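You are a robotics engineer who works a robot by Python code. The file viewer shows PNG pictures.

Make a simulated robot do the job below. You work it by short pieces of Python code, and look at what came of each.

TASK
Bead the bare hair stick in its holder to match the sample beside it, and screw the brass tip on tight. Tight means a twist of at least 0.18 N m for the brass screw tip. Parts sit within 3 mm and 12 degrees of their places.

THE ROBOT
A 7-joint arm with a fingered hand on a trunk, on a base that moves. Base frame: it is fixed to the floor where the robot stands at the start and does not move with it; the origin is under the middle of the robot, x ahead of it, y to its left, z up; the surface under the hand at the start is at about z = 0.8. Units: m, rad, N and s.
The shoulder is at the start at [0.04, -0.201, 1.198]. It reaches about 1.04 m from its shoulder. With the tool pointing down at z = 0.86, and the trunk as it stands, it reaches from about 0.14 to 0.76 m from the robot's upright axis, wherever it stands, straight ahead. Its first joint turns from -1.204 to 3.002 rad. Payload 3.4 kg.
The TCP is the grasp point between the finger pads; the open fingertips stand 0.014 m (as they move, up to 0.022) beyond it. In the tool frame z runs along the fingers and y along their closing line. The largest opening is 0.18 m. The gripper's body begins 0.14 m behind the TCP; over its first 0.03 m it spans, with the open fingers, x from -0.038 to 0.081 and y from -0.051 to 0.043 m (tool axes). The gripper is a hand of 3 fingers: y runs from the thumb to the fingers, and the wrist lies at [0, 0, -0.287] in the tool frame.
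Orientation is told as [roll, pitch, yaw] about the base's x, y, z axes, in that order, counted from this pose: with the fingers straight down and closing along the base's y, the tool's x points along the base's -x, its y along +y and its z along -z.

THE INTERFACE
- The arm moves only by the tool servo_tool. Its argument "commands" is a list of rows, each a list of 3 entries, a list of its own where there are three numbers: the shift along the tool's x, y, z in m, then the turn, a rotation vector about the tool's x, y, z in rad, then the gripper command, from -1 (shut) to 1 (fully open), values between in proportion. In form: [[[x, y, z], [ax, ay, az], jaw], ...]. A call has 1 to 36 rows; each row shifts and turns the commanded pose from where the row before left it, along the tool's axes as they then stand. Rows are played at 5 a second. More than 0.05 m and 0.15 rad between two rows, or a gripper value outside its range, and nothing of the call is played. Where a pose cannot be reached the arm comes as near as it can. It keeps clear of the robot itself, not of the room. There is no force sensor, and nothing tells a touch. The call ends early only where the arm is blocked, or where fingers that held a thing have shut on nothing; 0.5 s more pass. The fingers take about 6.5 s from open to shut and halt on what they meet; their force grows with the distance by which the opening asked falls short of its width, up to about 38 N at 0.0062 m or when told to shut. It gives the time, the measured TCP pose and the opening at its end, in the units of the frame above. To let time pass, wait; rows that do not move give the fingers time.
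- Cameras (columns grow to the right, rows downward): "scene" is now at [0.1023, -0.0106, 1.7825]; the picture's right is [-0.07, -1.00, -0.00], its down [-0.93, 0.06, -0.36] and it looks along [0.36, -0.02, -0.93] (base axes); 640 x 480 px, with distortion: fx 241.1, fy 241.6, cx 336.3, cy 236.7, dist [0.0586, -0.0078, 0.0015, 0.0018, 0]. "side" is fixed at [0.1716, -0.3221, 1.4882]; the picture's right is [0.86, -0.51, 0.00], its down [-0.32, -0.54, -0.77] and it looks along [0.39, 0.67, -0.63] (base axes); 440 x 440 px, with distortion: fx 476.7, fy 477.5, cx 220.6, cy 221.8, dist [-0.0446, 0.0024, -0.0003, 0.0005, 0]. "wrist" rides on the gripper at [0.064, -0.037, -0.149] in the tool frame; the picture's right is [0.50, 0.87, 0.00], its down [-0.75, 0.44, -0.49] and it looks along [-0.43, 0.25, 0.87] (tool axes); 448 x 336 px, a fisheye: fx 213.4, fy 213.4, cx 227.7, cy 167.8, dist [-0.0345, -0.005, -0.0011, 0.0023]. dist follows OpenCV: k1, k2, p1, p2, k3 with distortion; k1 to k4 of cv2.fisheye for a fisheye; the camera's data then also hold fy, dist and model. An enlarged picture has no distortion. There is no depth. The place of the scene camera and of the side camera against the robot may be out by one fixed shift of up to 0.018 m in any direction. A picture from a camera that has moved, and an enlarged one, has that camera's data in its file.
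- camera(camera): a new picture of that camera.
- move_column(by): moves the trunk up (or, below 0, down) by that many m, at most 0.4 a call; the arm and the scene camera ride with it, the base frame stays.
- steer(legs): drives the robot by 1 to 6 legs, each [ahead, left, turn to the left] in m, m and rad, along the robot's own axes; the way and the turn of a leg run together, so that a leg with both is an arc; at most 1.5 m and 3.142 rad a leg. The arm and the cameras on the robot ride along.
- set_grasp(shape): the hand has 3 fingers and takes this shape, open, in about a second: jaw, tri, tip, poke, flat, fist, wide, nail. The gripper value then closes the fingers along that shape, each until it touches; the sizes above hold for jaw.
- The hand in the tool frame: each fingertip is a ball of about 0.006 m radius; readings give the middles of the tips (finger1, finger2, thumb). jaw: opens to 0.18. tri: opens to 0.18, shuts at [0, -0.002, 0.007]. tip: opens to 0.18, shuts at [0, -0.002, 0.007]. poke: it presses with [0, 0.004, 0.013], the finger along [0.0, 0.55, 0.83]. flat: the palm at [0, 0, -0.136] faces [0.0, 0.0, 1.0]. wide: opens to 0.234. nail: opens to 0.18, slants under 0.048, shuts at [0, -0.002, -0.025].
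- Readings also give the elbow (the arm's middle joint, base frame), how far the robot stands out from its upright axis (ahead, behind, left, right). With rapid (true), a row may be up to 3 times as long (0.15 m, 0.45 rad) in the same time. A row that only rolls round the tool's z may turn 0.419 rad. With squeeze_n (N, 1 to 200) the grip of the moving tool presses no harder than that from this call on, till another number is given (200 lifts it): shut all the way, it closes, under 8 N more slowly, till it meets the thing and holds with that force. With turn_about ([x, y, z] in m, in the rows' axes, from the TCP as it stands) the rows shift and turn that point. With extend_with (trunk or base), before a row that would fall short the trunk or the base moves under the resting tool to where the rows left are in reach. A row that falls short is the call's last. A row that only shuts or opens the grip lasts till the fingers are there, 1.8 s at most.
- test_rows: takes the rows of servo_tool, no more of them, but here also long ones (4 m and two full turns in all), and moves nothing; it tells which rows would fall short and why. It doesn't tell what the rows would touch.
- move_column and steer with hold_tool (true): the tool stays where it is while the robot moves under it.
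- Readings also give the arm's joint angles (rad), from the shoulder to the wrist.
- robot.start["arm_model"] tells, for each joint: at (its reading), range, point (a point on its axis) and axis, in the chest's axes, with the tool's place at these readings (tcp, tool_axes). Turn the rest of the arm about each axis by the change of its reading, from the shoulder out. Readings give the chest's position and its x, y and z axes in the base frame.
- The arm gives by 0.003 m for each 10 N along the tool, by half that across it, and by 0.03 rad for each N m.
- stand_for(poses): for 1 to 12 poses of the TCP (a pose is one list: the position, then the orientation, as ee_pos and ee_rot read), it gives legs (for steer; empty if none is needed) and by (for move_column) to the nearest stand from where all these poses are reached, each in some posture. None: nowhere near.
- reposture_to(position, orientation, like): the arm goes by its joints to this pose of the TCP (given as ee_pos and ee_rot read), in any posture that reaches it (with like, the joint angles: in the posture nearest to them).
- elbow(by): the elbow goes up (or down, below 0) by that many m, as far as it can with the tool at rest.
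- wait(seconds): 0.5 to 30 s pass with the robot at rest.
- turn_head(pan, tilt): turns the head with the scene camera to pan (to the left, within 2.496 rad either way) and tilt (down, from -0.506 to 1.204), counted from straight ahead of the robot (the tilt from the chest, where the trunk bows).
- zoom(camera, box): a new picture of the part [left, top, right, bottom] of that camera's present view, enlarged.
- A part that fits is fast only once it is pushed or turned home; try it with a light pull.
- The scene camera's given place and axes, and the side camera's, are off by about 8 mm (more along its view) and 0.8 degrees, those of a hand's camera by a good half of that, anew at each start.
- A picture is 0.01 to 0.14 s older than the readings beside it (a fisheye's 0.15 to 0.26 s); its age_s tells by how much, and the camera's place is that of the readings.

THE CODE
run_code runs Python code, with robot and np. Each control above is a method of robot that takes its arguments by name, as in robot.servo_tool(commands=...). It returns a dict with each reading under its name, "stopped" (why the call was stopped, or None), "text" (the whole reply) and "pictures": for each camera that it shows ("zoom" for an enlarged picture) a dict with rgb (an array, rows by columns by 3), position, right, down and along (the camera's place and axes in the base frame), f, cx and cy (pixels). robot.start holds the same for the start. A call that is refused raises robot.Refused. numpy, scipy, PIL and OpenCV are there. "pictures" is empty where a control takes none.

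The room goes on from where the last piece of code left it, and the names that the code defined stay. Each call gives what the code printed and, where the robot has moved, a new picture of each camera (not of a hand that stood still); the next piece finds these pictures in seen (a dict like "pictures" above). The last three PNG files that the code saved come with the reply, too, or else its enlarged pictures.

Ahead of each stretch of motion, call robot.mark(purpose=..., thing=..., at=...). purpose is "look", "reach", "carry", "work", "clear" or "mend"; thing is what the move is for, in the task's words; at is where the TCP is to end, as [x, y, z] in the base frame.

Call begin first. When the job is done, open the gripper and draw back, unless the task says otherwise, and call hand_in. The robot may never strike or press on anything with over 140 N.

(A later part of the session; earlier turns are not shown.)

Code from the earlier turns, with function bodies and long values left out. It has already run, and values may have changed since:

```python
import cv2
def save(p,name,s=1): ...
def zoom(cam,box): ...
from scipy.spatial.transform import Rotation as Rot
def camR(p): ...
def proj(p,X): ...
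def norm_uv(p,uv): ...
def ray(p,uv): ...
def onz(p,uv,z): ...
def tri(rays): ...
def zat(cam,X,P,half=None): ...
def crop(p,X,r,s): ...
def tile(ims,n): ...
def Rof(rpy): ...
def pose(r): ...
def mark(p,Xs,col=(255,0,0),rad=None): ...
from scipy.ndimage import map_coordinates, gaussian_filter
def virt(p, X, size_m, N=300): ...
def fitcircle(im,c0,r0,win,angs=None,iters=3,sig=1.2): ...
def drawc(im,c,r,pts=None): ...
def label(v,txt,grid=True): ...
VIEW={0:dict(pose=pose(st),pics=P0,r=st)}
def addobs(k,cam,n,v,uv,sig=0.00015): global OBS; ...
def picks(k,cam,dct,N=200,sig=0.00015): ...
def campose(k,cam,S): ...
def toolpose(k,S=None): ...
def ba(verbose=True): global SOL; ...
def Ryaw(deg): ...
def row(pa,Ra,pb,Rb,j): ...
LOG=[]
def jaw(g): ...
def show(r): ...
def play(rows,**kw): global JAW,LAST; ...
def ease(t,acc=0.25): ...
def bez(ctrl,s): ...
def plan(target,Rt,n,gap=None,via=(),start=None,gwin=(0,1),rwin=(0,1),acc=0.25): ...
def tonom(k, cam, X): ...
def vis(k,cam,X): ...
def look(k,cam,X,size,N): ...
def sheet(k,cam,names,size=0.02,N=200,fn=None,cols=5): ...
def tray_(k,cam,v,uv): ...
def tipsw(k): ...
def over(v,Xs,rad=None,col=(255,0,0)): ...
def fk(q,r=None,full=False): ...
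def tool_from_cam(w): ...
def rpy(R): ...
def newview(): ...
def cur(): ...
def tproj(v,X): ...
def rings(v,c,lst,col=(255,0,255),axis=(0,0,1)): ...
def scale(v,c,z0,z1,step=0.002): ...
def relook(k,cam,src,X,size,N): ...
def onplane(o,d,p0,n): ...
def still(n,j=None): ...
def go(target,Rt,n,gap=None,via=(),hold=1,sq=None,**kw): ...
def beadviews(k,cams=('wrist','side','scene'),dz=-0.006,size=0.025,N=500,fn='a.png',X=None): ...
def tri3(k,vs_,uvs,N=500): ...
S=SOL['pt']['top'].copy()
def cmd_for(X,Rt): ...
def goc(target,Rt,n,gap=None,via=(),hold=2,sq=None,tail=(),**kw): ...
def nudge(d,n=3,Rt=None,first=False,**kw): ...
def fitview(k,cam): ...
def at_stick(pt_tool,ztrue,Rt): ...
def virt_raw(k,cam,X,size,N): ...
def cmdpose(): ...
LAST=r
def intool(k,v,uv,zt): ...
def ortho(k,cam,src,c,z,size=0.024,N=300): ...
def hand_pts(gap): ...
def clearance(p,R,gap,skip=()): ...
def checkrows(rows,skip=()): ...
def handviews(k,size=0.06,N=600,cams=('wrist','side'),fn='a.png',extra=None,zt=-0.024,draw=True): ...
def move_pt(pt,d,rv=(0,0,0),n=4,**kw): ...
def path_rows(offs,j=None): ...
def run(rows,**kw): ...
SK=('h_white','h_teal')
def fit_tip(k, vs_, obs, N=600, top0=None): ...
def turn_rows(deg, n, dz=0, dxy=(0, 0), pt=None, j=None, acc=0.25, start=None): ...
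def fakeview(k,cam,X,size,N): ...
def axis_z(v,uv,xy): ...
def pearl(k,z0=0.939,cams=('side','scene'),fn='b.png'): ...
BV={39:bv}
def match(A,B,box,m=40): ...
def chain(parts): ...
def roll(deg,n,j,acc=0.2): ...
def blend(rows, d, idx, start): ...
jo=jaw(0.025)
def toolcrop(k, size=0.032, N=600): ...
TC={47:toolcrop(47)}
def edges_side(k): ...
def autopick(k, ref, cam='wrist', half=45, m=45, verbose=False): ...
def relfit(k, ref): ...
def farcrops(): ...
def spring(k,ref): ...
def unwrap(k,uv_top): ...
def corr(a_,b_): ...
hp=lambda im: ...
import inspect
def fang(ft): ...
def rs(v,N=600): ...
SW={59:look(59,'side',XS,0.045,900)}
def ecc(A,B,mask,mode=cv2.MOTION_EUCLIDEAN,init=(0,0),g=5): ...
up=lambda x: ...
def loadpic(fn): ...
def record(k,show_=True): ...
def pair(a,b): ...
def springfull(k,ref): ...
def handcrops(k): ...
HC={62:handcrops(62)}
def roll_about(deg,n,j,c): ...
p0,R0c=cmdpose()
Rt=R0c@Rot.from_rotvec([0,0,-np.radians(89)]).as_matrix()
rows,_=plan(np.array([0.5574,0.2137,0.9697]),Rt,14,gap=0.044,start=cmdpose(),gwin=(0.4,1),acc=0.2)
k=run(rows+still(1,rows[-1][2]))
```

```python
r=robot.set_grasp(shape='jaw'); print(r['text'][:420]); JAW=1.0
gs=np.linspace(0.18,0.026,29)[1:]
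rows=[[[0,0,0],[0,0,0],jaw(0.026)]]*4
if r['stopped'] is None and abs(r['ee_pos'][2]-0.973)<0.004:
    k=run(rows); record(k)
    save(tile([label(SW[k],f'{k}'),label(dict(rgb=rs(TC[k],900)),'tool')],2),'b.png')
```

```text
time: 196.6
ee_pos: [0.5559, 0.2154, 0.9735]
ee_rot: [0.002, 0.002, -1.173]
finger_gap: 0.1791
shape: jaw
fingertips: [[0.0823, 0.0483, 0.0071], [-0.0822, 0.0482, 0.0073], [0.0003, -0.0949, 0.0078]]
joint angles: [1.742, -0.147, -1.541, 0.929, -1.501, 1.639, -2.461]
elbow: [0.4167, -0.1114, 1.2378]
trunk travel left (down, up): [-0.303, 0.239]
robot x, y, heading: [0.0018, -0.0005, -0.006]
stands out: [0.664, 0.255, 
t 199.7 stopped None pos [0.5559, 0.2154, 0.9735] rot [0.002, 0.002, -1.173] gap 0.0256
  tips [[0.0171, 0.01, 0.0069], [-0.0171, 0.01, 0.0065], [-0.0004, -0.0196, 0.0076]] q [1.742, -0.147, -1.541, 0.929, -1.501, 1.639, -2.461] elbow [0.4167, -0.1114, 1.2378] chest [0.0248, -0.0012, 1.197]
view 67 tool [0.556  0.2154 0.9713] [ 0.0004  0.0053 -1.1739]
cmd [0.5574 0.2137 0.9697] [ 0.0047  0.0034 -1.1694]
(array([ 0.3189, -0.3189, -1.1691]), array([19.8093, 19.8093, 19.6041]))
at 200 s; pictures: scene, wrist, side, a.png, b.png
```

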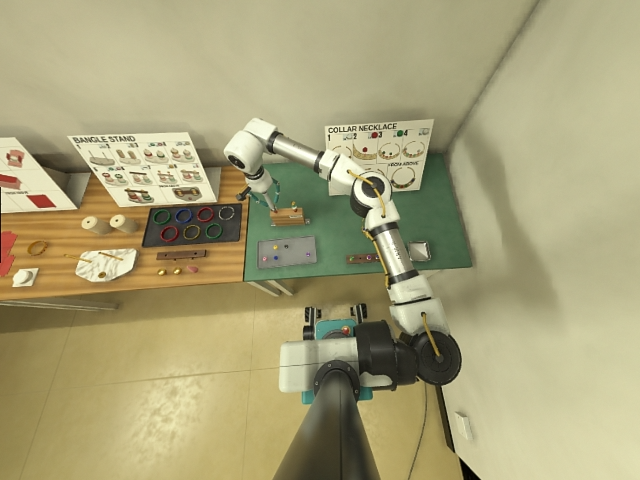

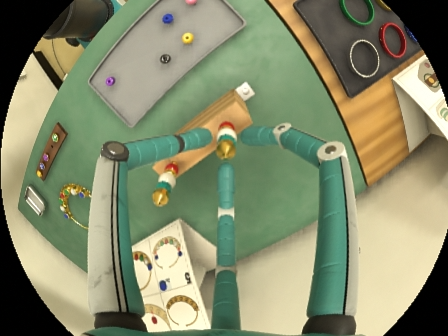

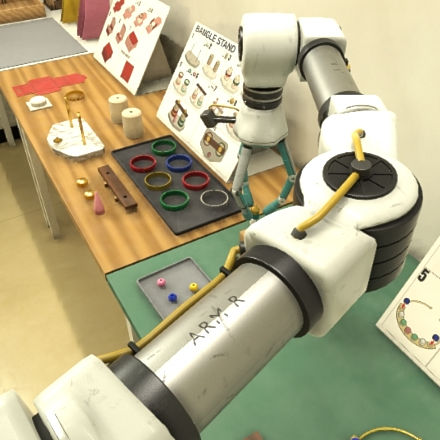

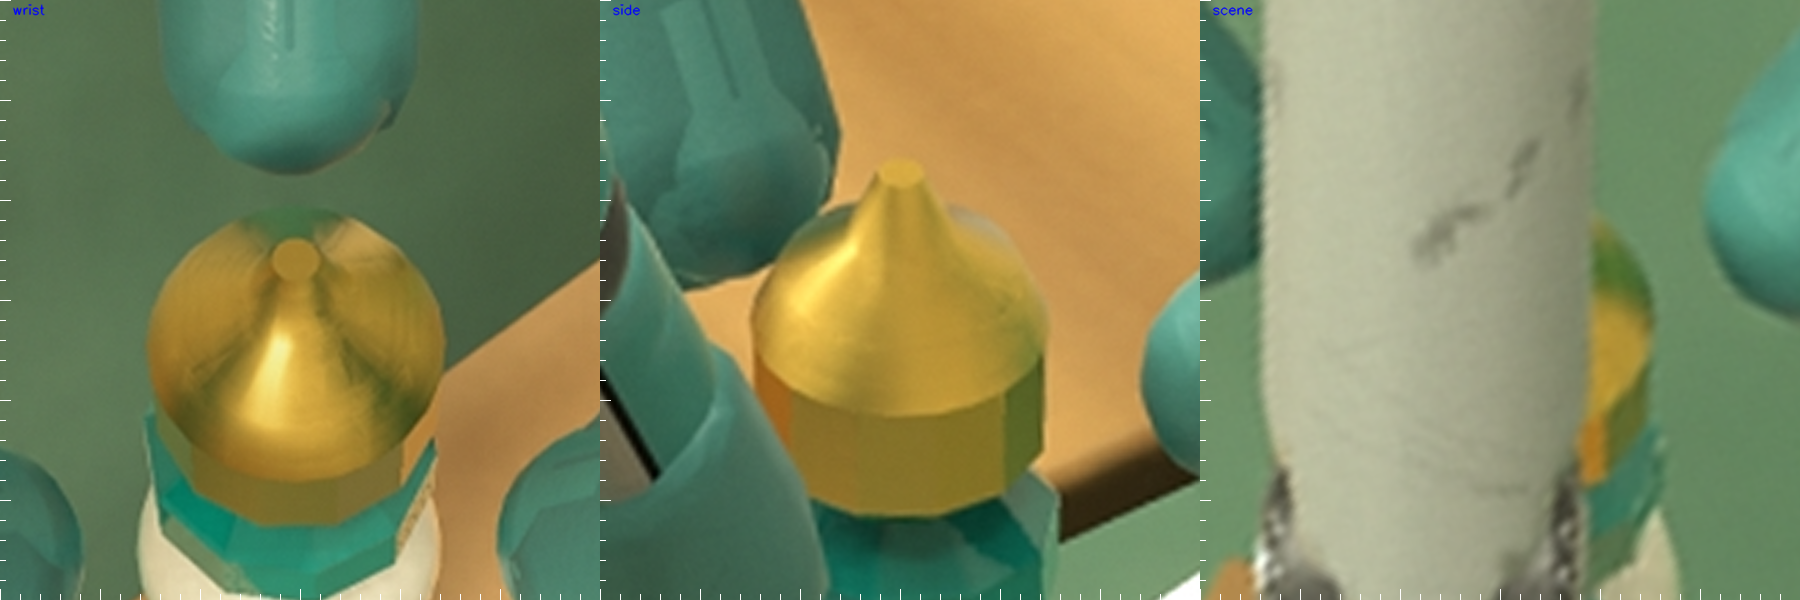

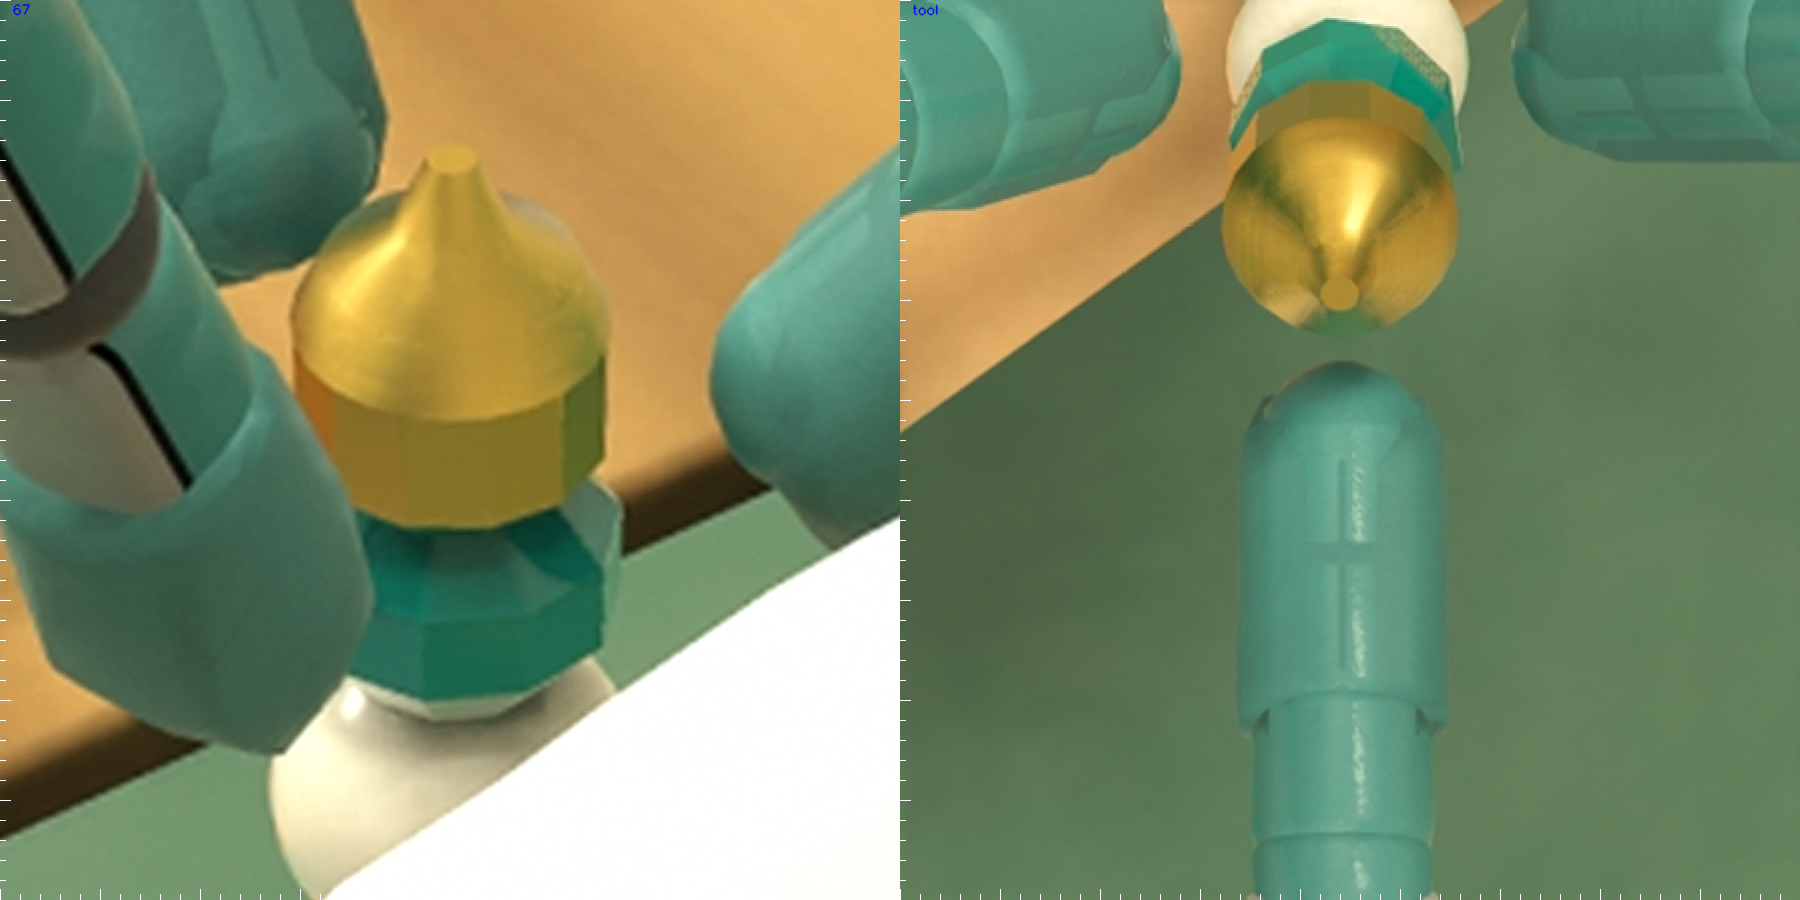

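```python
def toolcrop(k): return zoom('wrist',[227-30,146-30,227+30,146+30])
TC[67]=toolcrop(67)
rows=path_rows([(0.4,-0.4,0.4)],jaw(0.026))+still(2,-1)
k=run(rows,squeeze_n=200); record(k); pair(k-1,k)
```

```text
t 201.4 stopped None pos [0.5558, 0.2142, 0.9717] rot [0.002, 0.002, -1.173] gap 0.011
  tips [[0.0102, 0.0053, 0.0064], [-0.0099, 0.0062, 0.0064], [0.0006, -0.0071, 0.0058]] q [1.742, -0.143, -1.541, 0.934, -1.503, 1.639, -2.459] elbow [0.4139, -0.1166, 1.2364] chest [0.0246, -0.0013, 1.197]
view 68 tool [0.5562 0.2152 0.9708] [ 0.0011  0.0023 -1.1715]
cmd [0.5578 0.2133 0.9701] [ 0.0047  0.0034 -1.1694]
(array([-2.5433, -2.0574,  4.8304]), array([11.4948, 11.6812,  7.1253]))
at 201 s; pictures: scene, wrist, side, a.png
```

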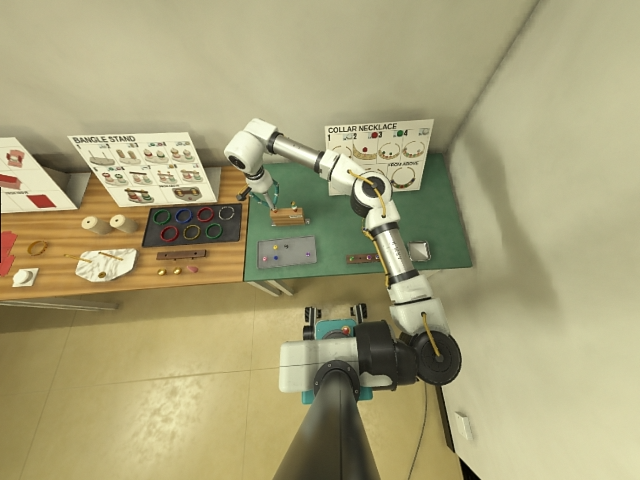

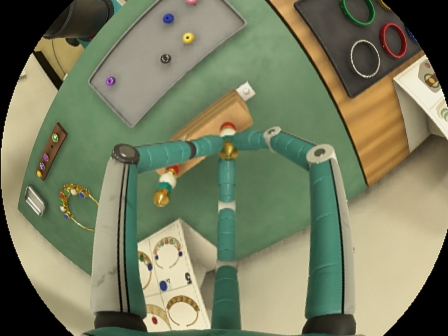

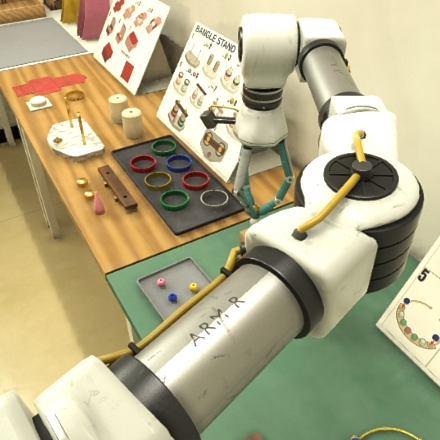

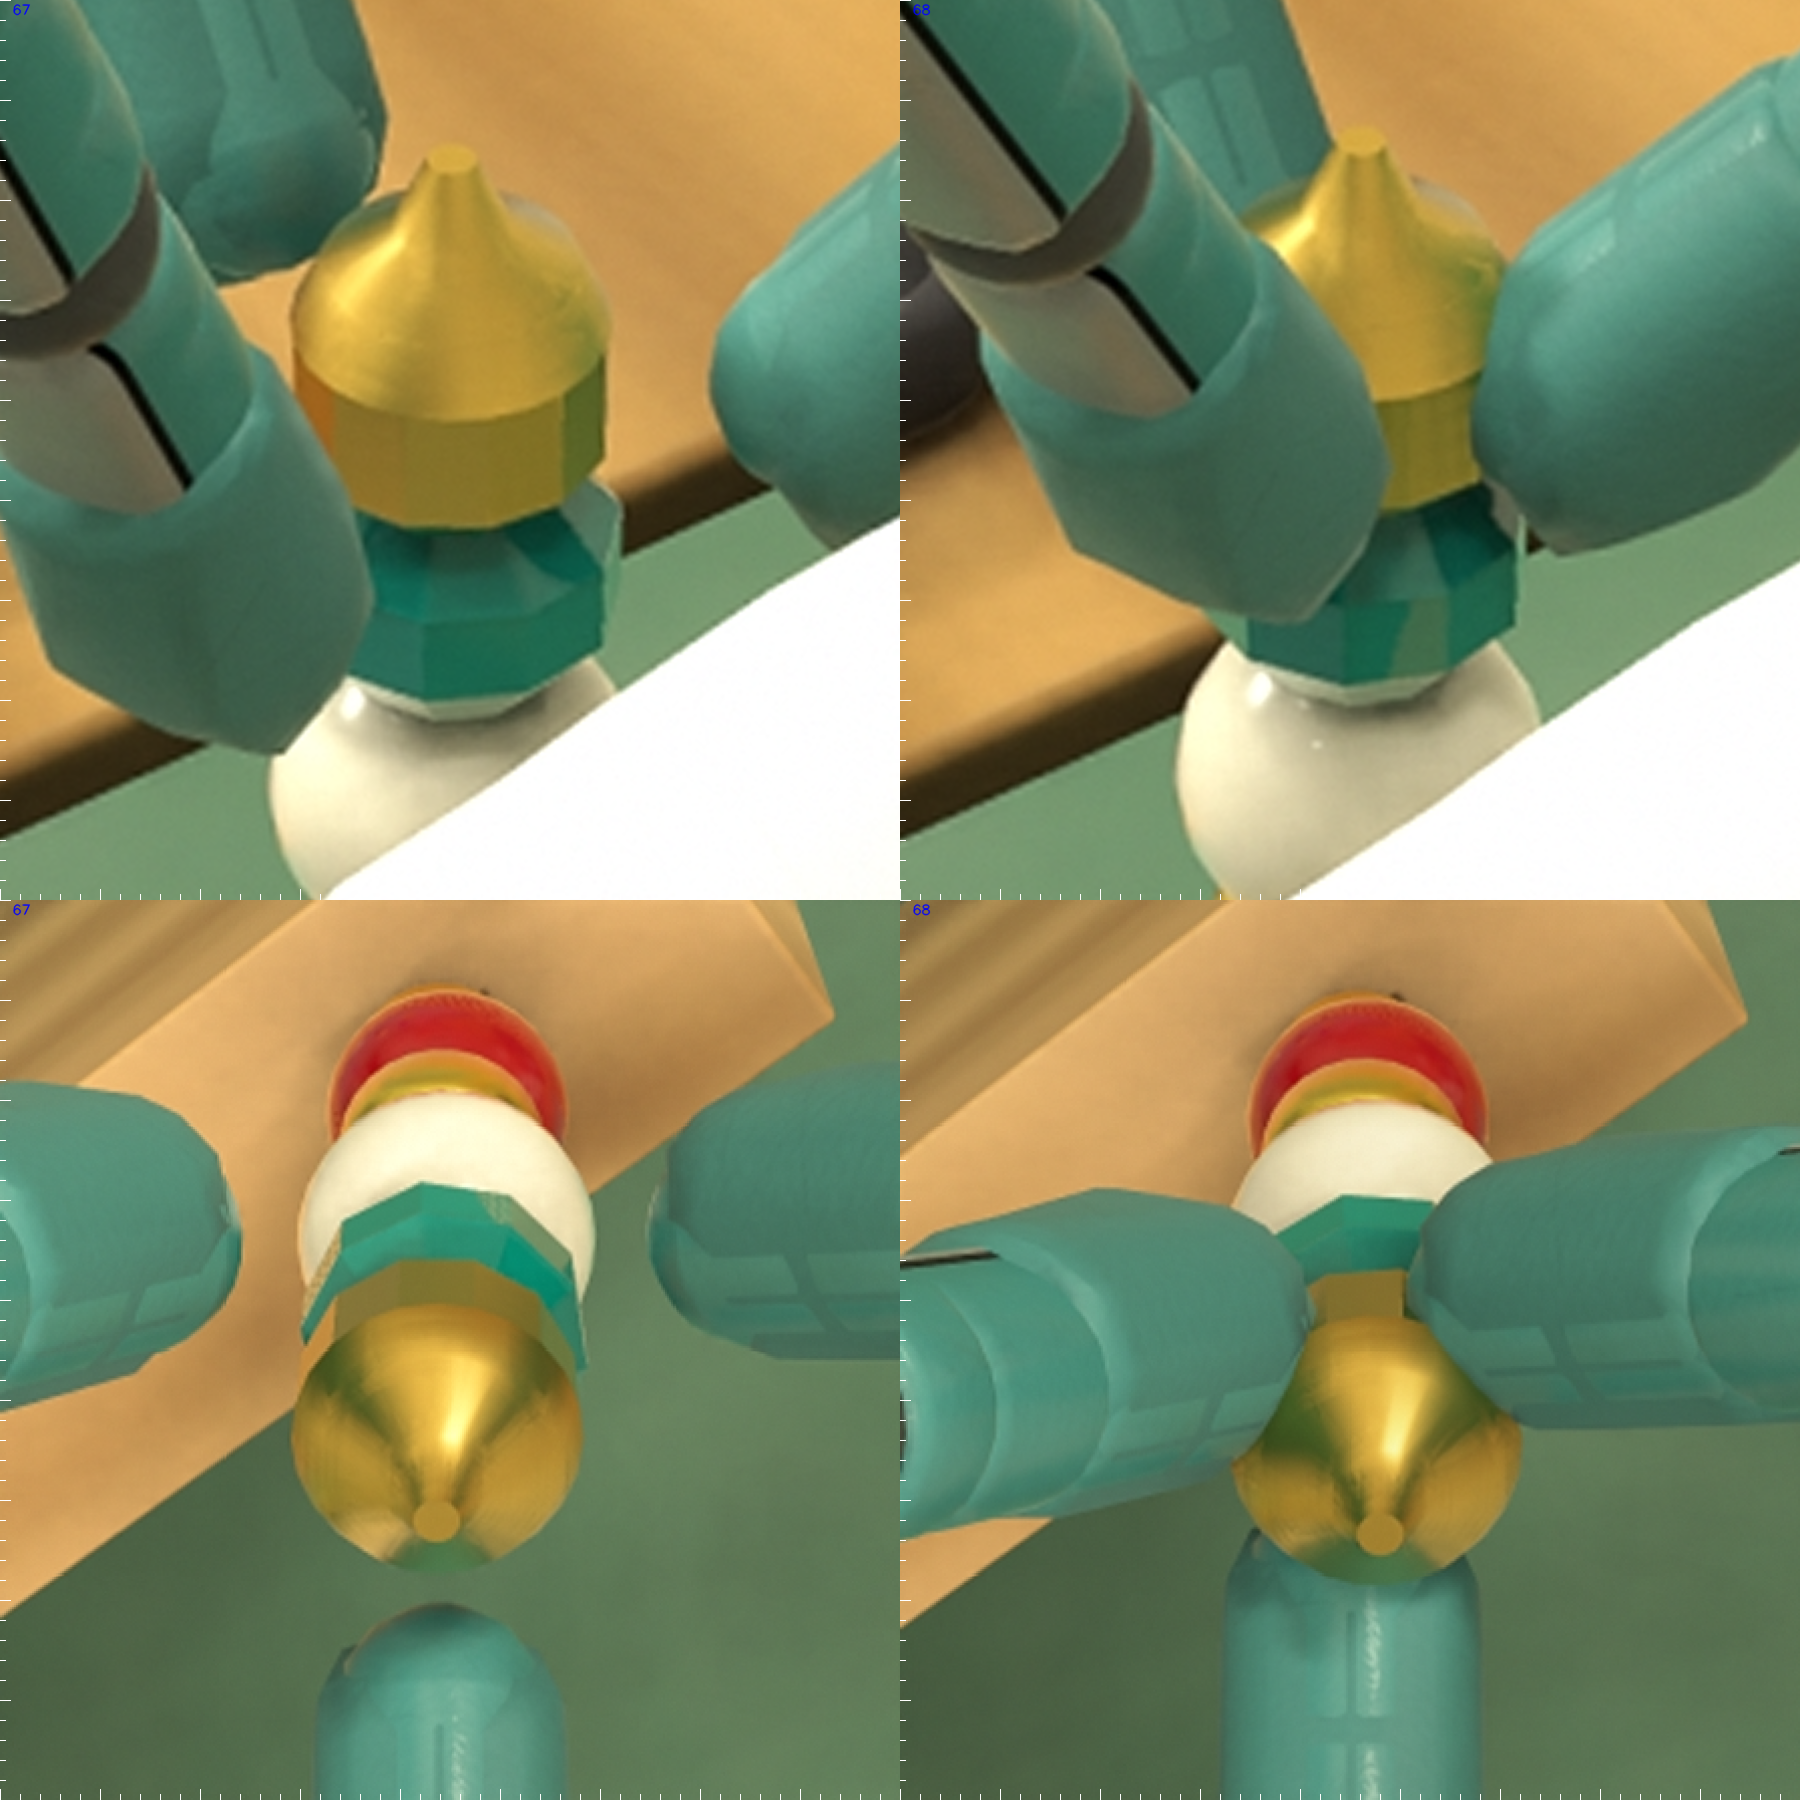

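```python
CEN=[0,0.0027,0]
rows=[[[0,-0.002,0.0004],[0,0,0],-1]]+roll_about(40,6,-1,CEN)+still(4,-1)
print([round(np.linalg.norm(x[1]),3) for x in rows])
robot.mark(purpose="work",thing="brass screw tip",at=[0.5548,0.2148,0.973])
k=run(rows); record(k); pair(k-1,k)
HB={'side':[[200,75,295,170]],'scene':[[222,155,302,215]]}
HC[k]=handcrops(k)
```

```text
[np.float64(0.0), np.float64(0.061), np.float64(0.143), np.float64(0.145), np.float64(0.145), np.float64(0.143), np.float64(0.061), np.float64(0.0), np.float64(0.0), np.float64(0.0), np.float64(0.0)]
t 203.5 stopped stopped in row 6: the held thing left the tool; the commanded pose is now the measured one pos [0.5565, 0.2143, 0.9769] rot [0.005, 0.007, -1.719] gap 0.0
  tips [[-0.0031, -0.015, 0.0024], [0.0215, 0.0018, -0.0008], [-0.0001, 0.0124, 0.0023]] q [1.749, -0.143, -1.545, 0.935, -1.494, 1.634, -1.913] elbow [0.4134, -0.1136, 1.2383] chest [0.0248, -0.0015, 1.1971]
view 69 tool [0.5556 0.2153 0.9761] [ 0.0026  0.0089 -1.7186]
cmd [0.5559 0.2144 0.9697] [ 0.0014  0.0057 -1.8675]
(array([-131.6767, -145.2143,  180.4621]), array([15.317 , 21.5752, 12.4004]))
at 204 s; pictures: scene, wrist, side, a.png
```

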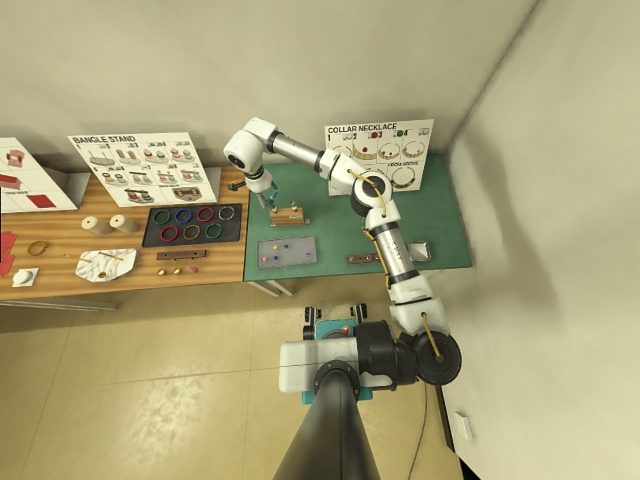

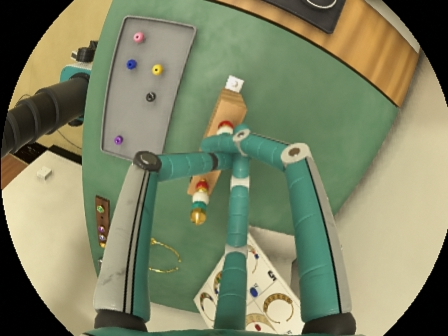

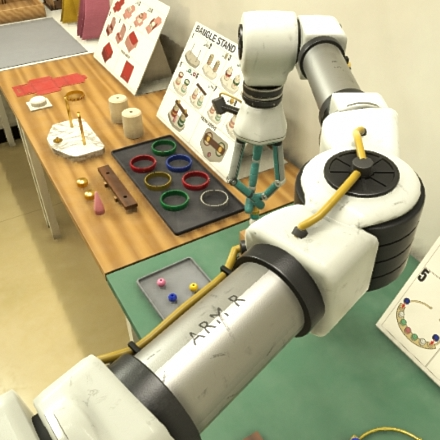

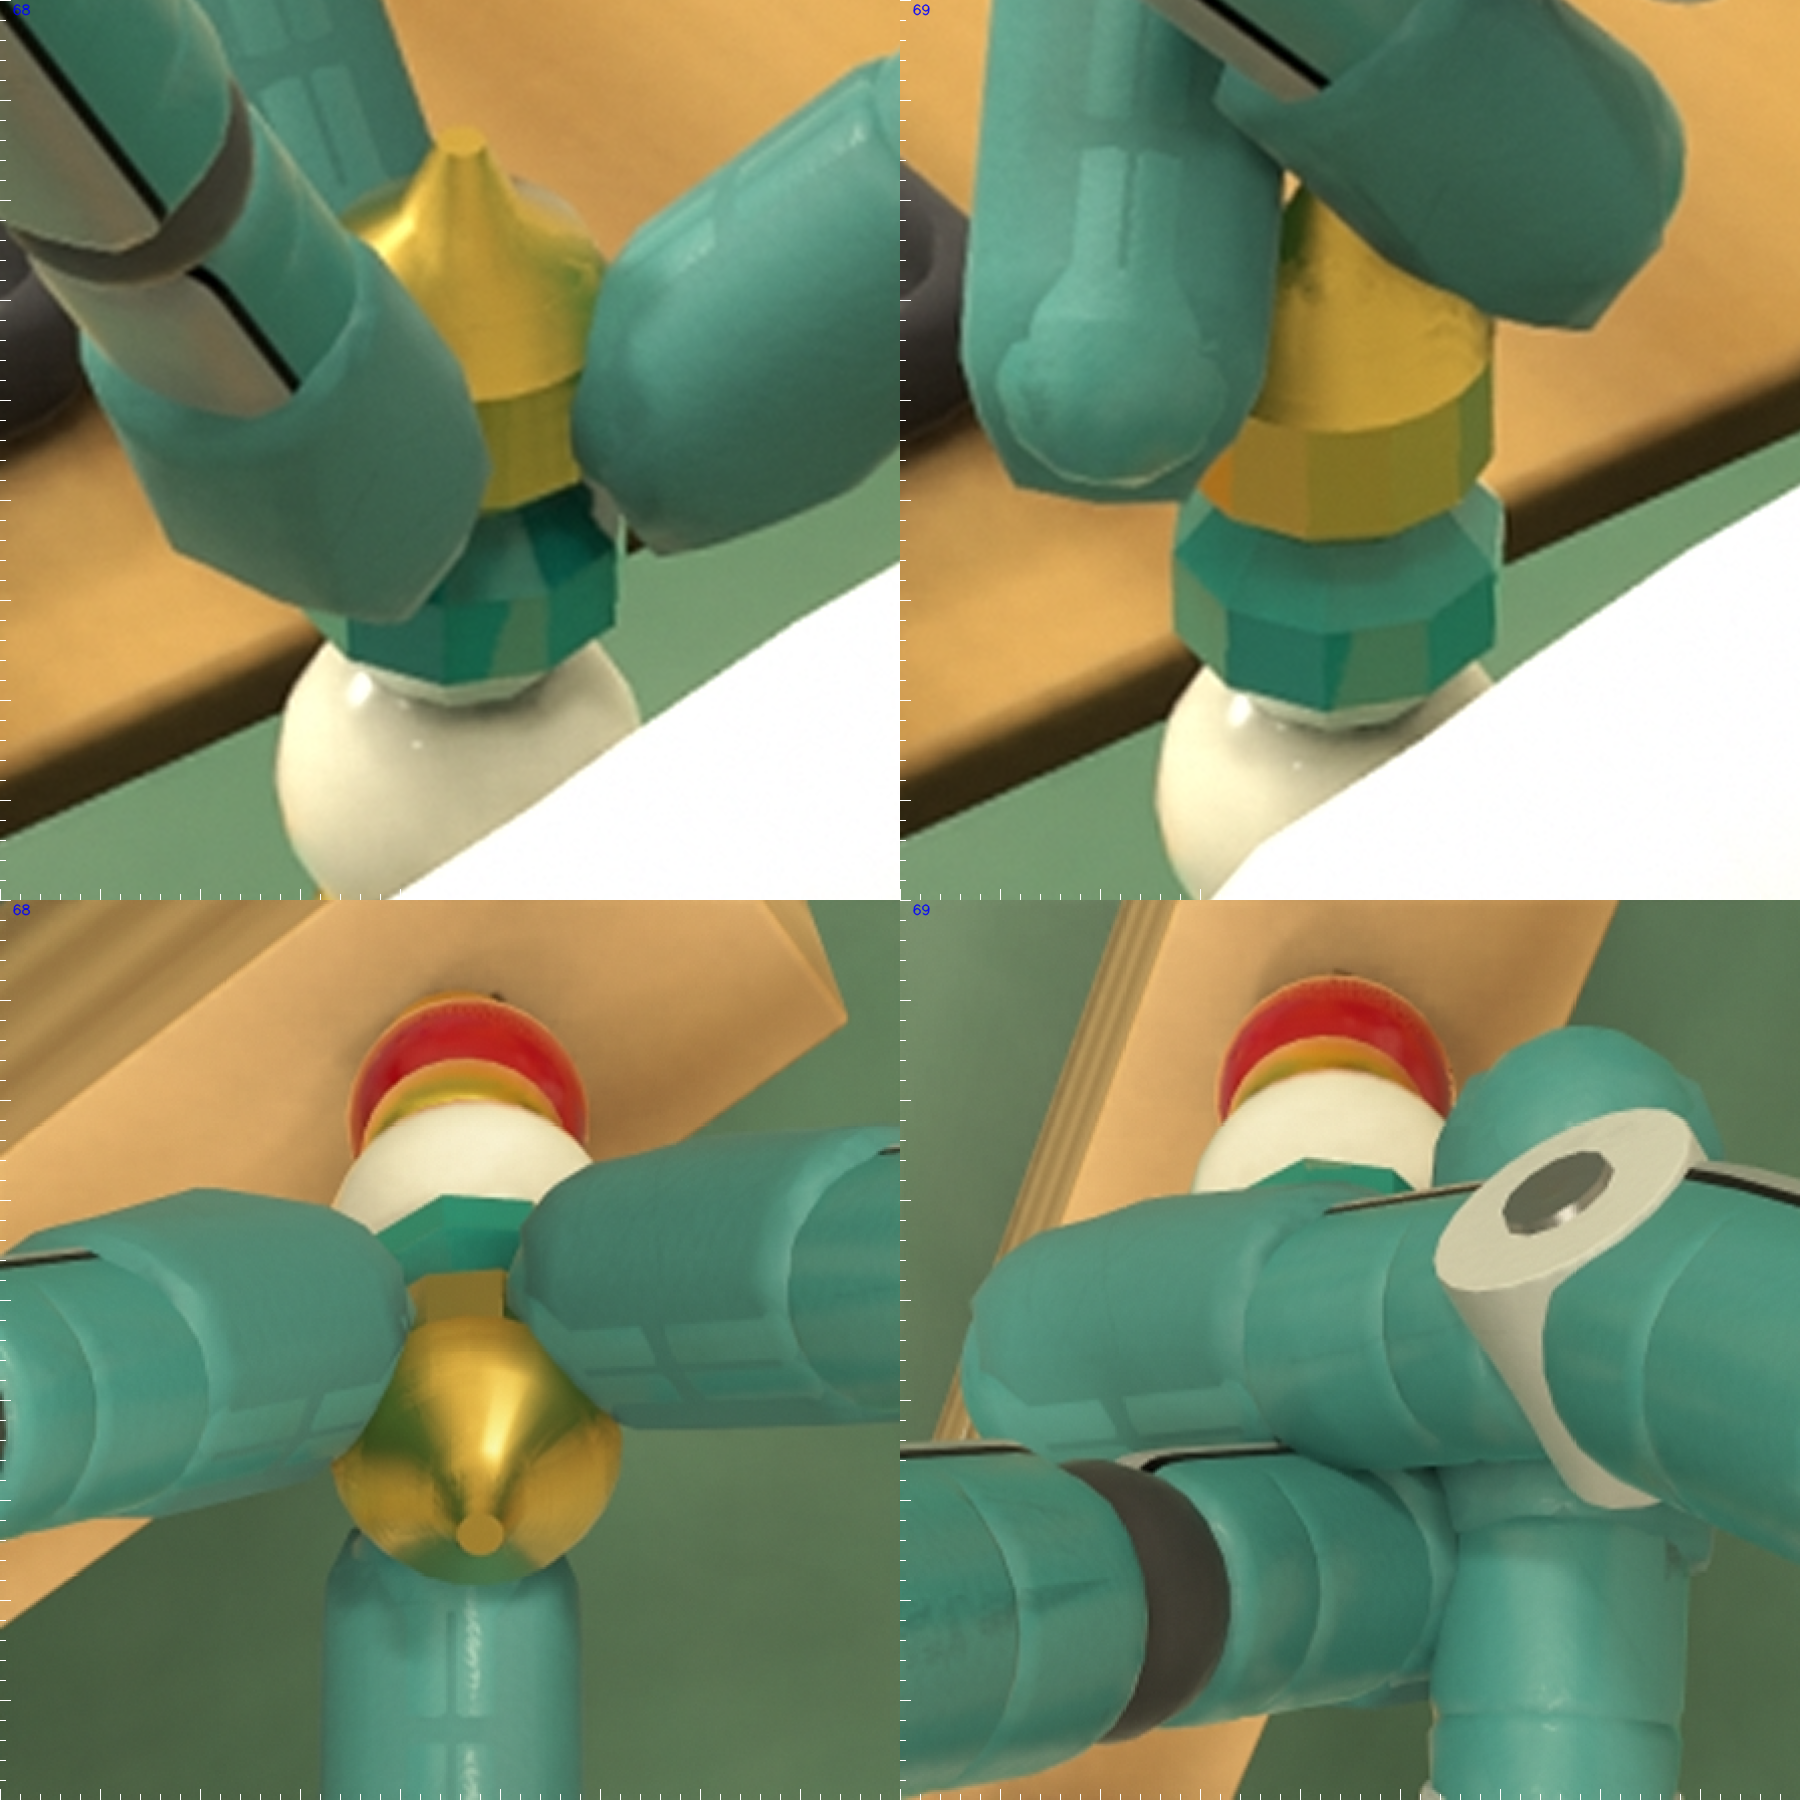

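```python
pr,Rr=pose(LAST); pc,Rc=VIEW[69]['pose']
CMD0=((pr+pc)/2,Rr@Rot.from_rotvec(Rot.from_matrix(Rr.T@Rc).as_rotvec()/2).as_matrix()); LOG0=len(LOG); OFF=np.zeros(3)
robot.mark(purpose="mend",thing="brass screw tip",at=[0.556,0.2148,0.998])
rows=path_rows([(0,0,3),(0,0,9),(0,0,16),(0,0,21)],-1)+still(1,-1)+still(2,jaw(0.027))
k=run(rows,squeeze_n=15); record(k); pair(67,k)
o2=beadviews(k,X=S+[0,-0.03,-0.02],size=0.2,N=600,fn='b.png')
pair(67,k)
```

```text
t 205.6 stopped None pos [0.5555, 0.2158, 0.9955] rot [0.003, 0.006, -1.716] gap 0.0267
  tips [[0.0166, 0.0099, 0.0068], [-0.0177, 0.0107, 0.0073], [0.0005, -0.0203, 0.007]] q [1.775, -0.147, -1.531, 0.923, -1.48, 1.66, -1.92] elbow [0.4104, -0.1121, 1.2476] chest [0.0248, -0.0012, 1.197]
view 70 tool [0.5548 0.2152 0.9939] [ 0.0023  0.0079 -1.7138]
cmd [0.5561 0.2148 0.9975] [ 0.0038  0.0079 -1.7188]
(array([ 0.8112, -1.1538,  1.4109]), array([19.328 , 20.6828, 20.3062]))
at 206 s; pictures: scene, wrist, side, b.png, a.png
```

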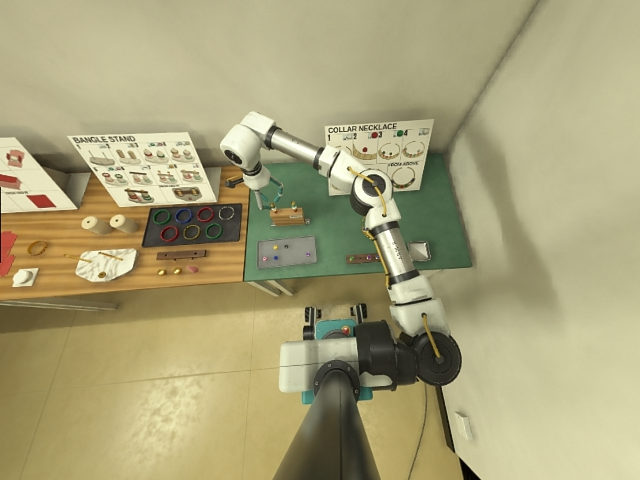

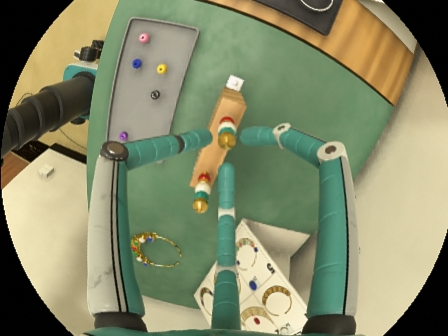

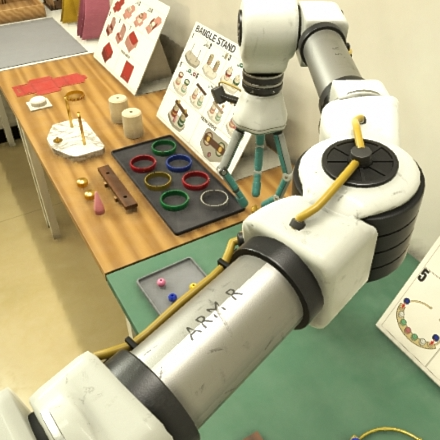

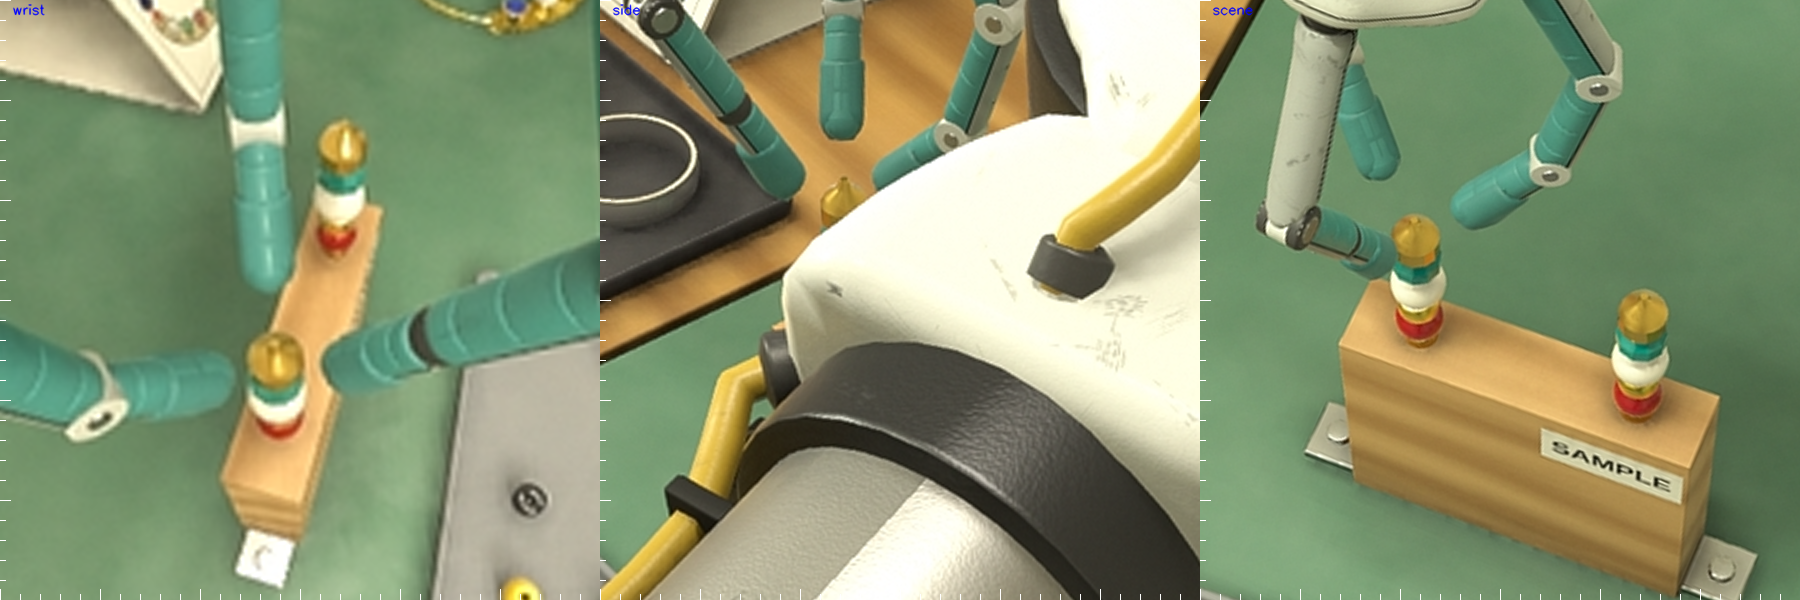

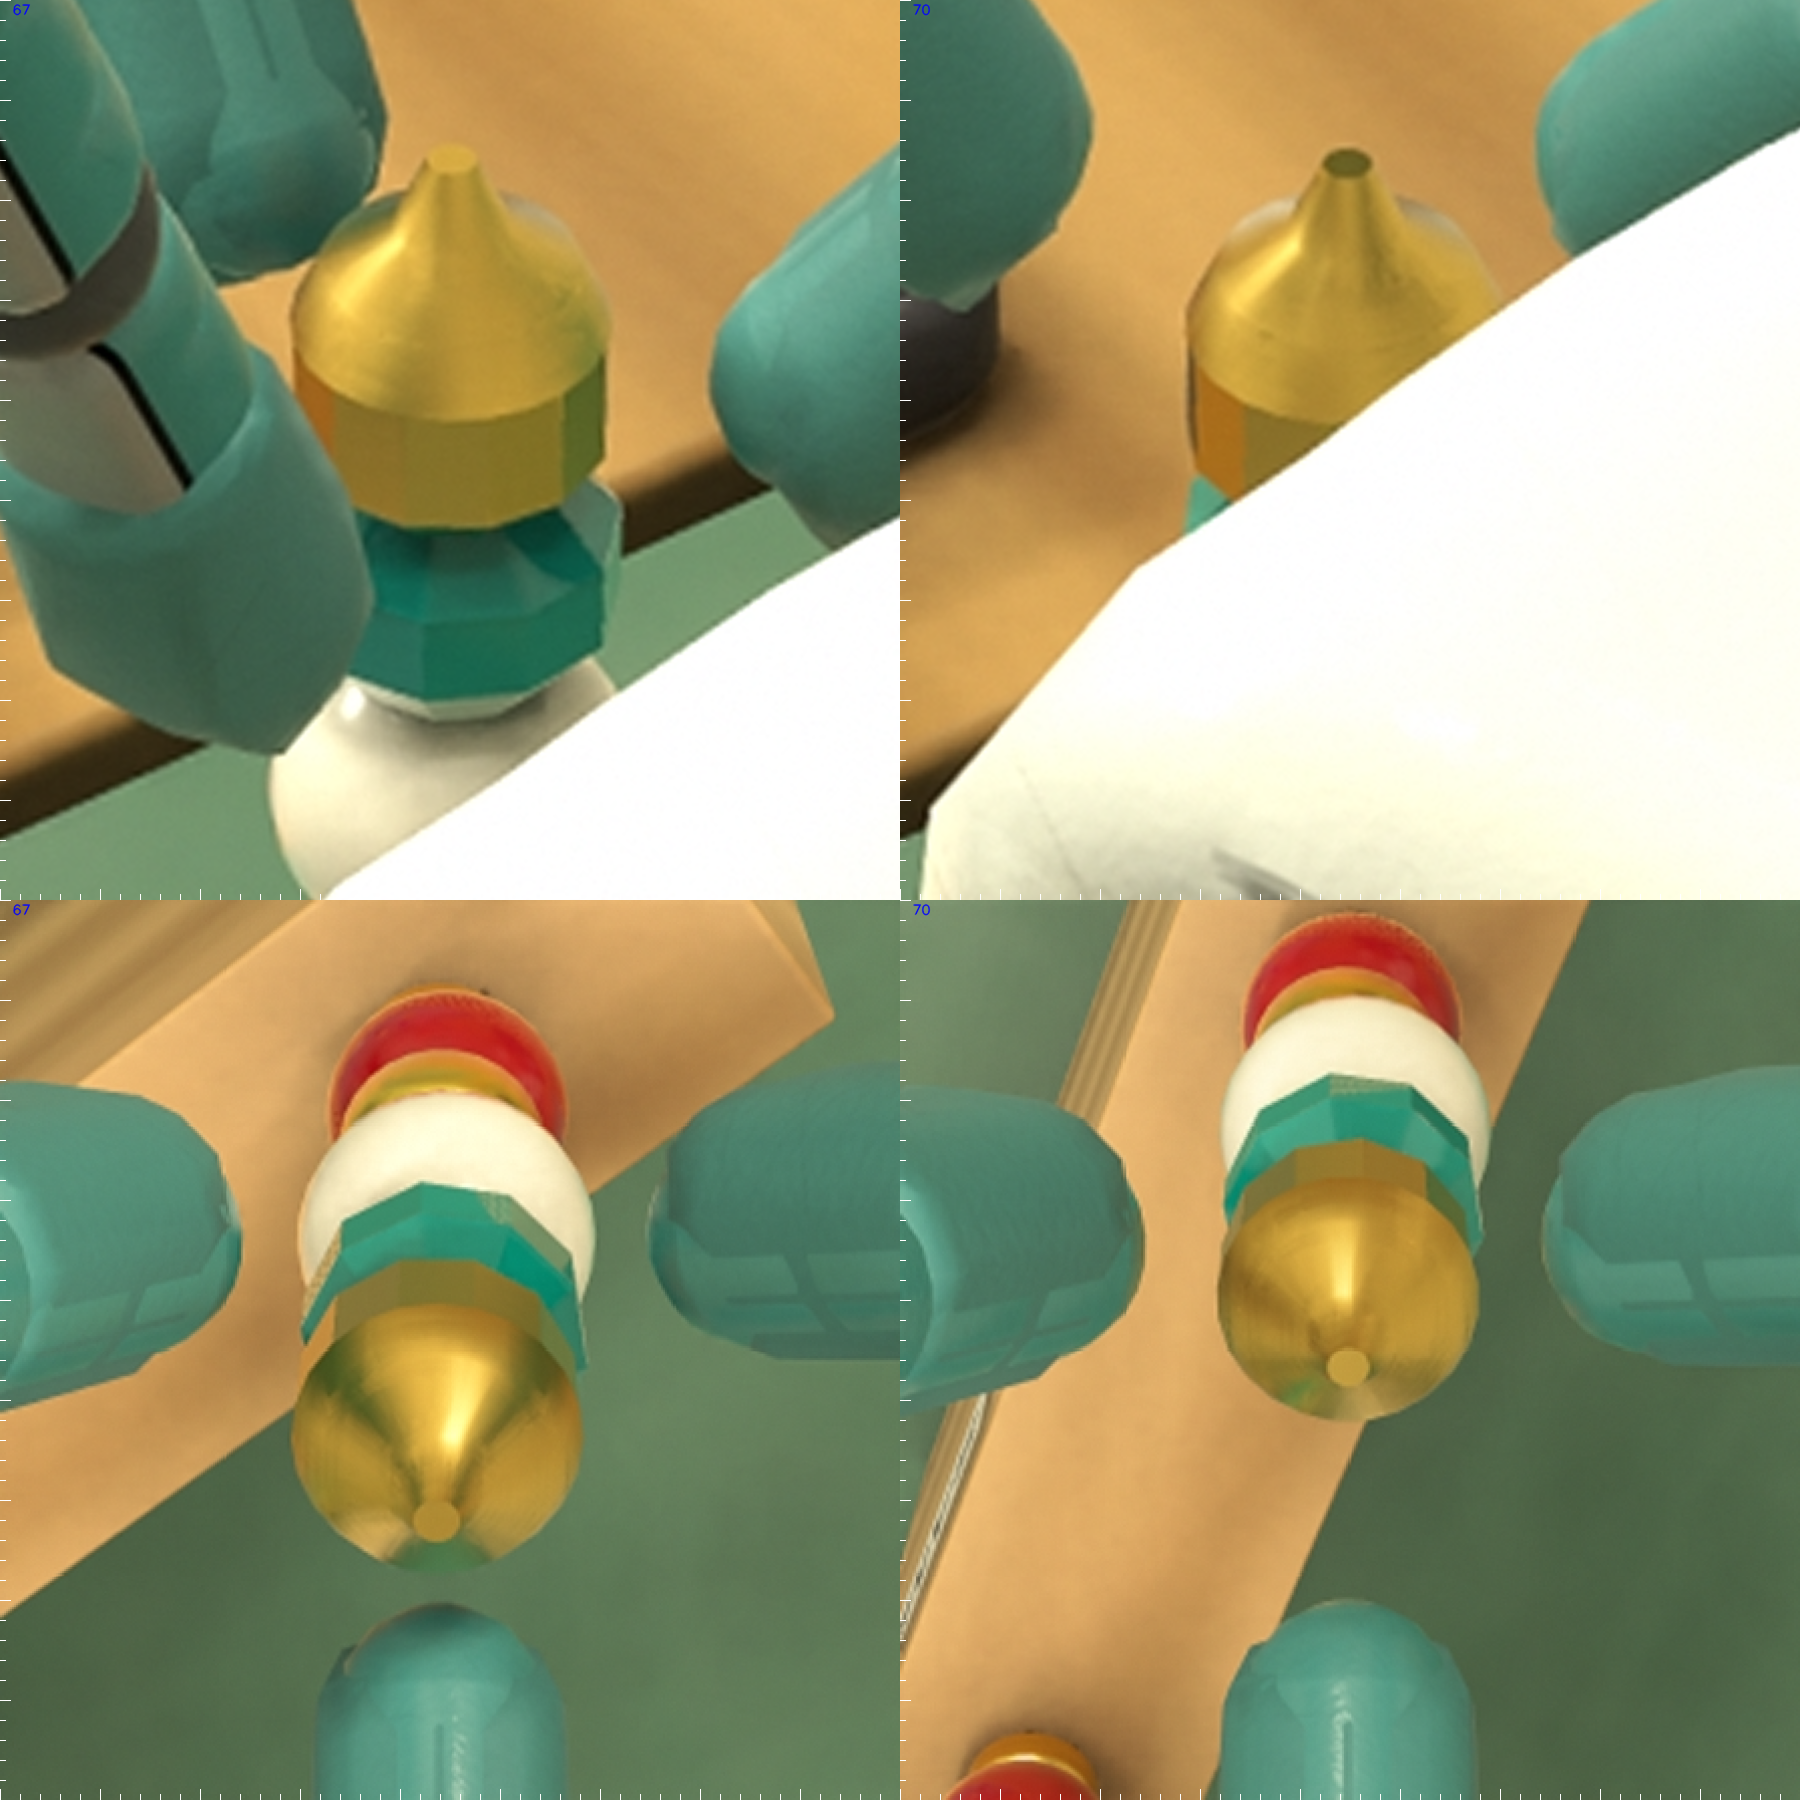

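```python
CMD0=(CMD0[0]+np.array([-0.0006,0.0005,-0.0028]),CMD0[1])
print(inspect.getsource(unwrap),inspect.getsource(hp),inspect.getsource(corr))
tops={60:(447,158),63:(455,154),66:(452,157),67:(453,158),70:(447,162),59:(439,155),55:None,57:None,56:None,52:None,42:None,45:None}
ims=[]
for kk in (52,55,56,57,59,60,63,66,70):
    im=SW[kk]['rgb'].astype(np.float32); g=im[...,:2].mean(-1); g=np.log(g+5)
    d=gaussian_filter(g,2)-gaussian_filter(g,9); c=np.clip(128+d*4000,0,255).astype(np.uint8)[130:540,250:660]
    c=cv2.cvtColor(cv2.resize(c,(600,600)),cv2.COLOR_GRAY2RGB); cv2.putText(c,str(kk),(10,30),0,1,(255,0,0),2); ims.append(c)
save(tile(ims,3),'a.png')
```

```text
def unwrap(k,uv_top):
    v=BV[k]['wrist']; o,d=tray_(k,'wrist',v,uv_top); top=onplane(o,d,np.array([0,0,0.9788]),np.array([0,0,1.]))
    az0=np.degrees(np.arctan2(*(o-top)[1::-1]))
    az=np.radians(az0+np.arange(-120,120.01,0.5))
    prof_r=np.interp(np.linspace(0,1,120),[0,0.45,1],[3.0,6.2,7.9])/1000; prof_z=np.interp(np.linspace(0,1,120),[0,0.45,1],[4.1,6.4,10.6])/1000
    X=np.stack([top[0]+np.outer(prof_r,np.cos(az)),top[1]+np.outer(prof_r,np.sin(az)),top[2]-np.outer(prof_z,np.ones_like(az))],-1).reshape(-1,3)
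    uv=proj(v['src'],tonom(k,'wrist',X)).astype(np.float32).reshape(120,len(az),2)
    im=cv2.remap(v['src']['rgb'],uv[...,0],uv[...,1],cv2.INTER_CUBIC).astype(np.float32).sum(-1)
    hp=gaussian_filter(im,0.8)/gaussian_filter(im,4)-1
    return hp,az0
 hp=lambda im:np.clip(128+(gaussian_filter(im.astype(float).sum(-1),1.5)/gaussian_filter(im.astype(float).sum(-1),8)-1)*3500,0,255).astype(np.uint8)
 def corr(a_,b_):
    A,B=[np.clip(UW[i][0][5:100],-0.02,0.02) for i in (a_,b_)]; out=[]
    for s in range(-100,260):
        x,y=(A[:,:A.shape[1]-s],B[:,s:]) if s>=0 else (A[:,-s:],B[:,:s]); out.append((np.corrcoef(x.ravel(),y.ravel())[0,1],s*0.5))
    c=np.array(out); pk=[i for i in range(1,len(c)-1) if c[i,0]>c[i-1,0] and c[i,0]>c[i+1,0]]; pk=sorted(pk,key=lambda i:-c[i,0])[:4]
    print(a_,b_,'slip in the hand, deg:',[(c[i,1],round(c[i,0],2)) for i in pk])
at 206 s; pictures: a.png
```

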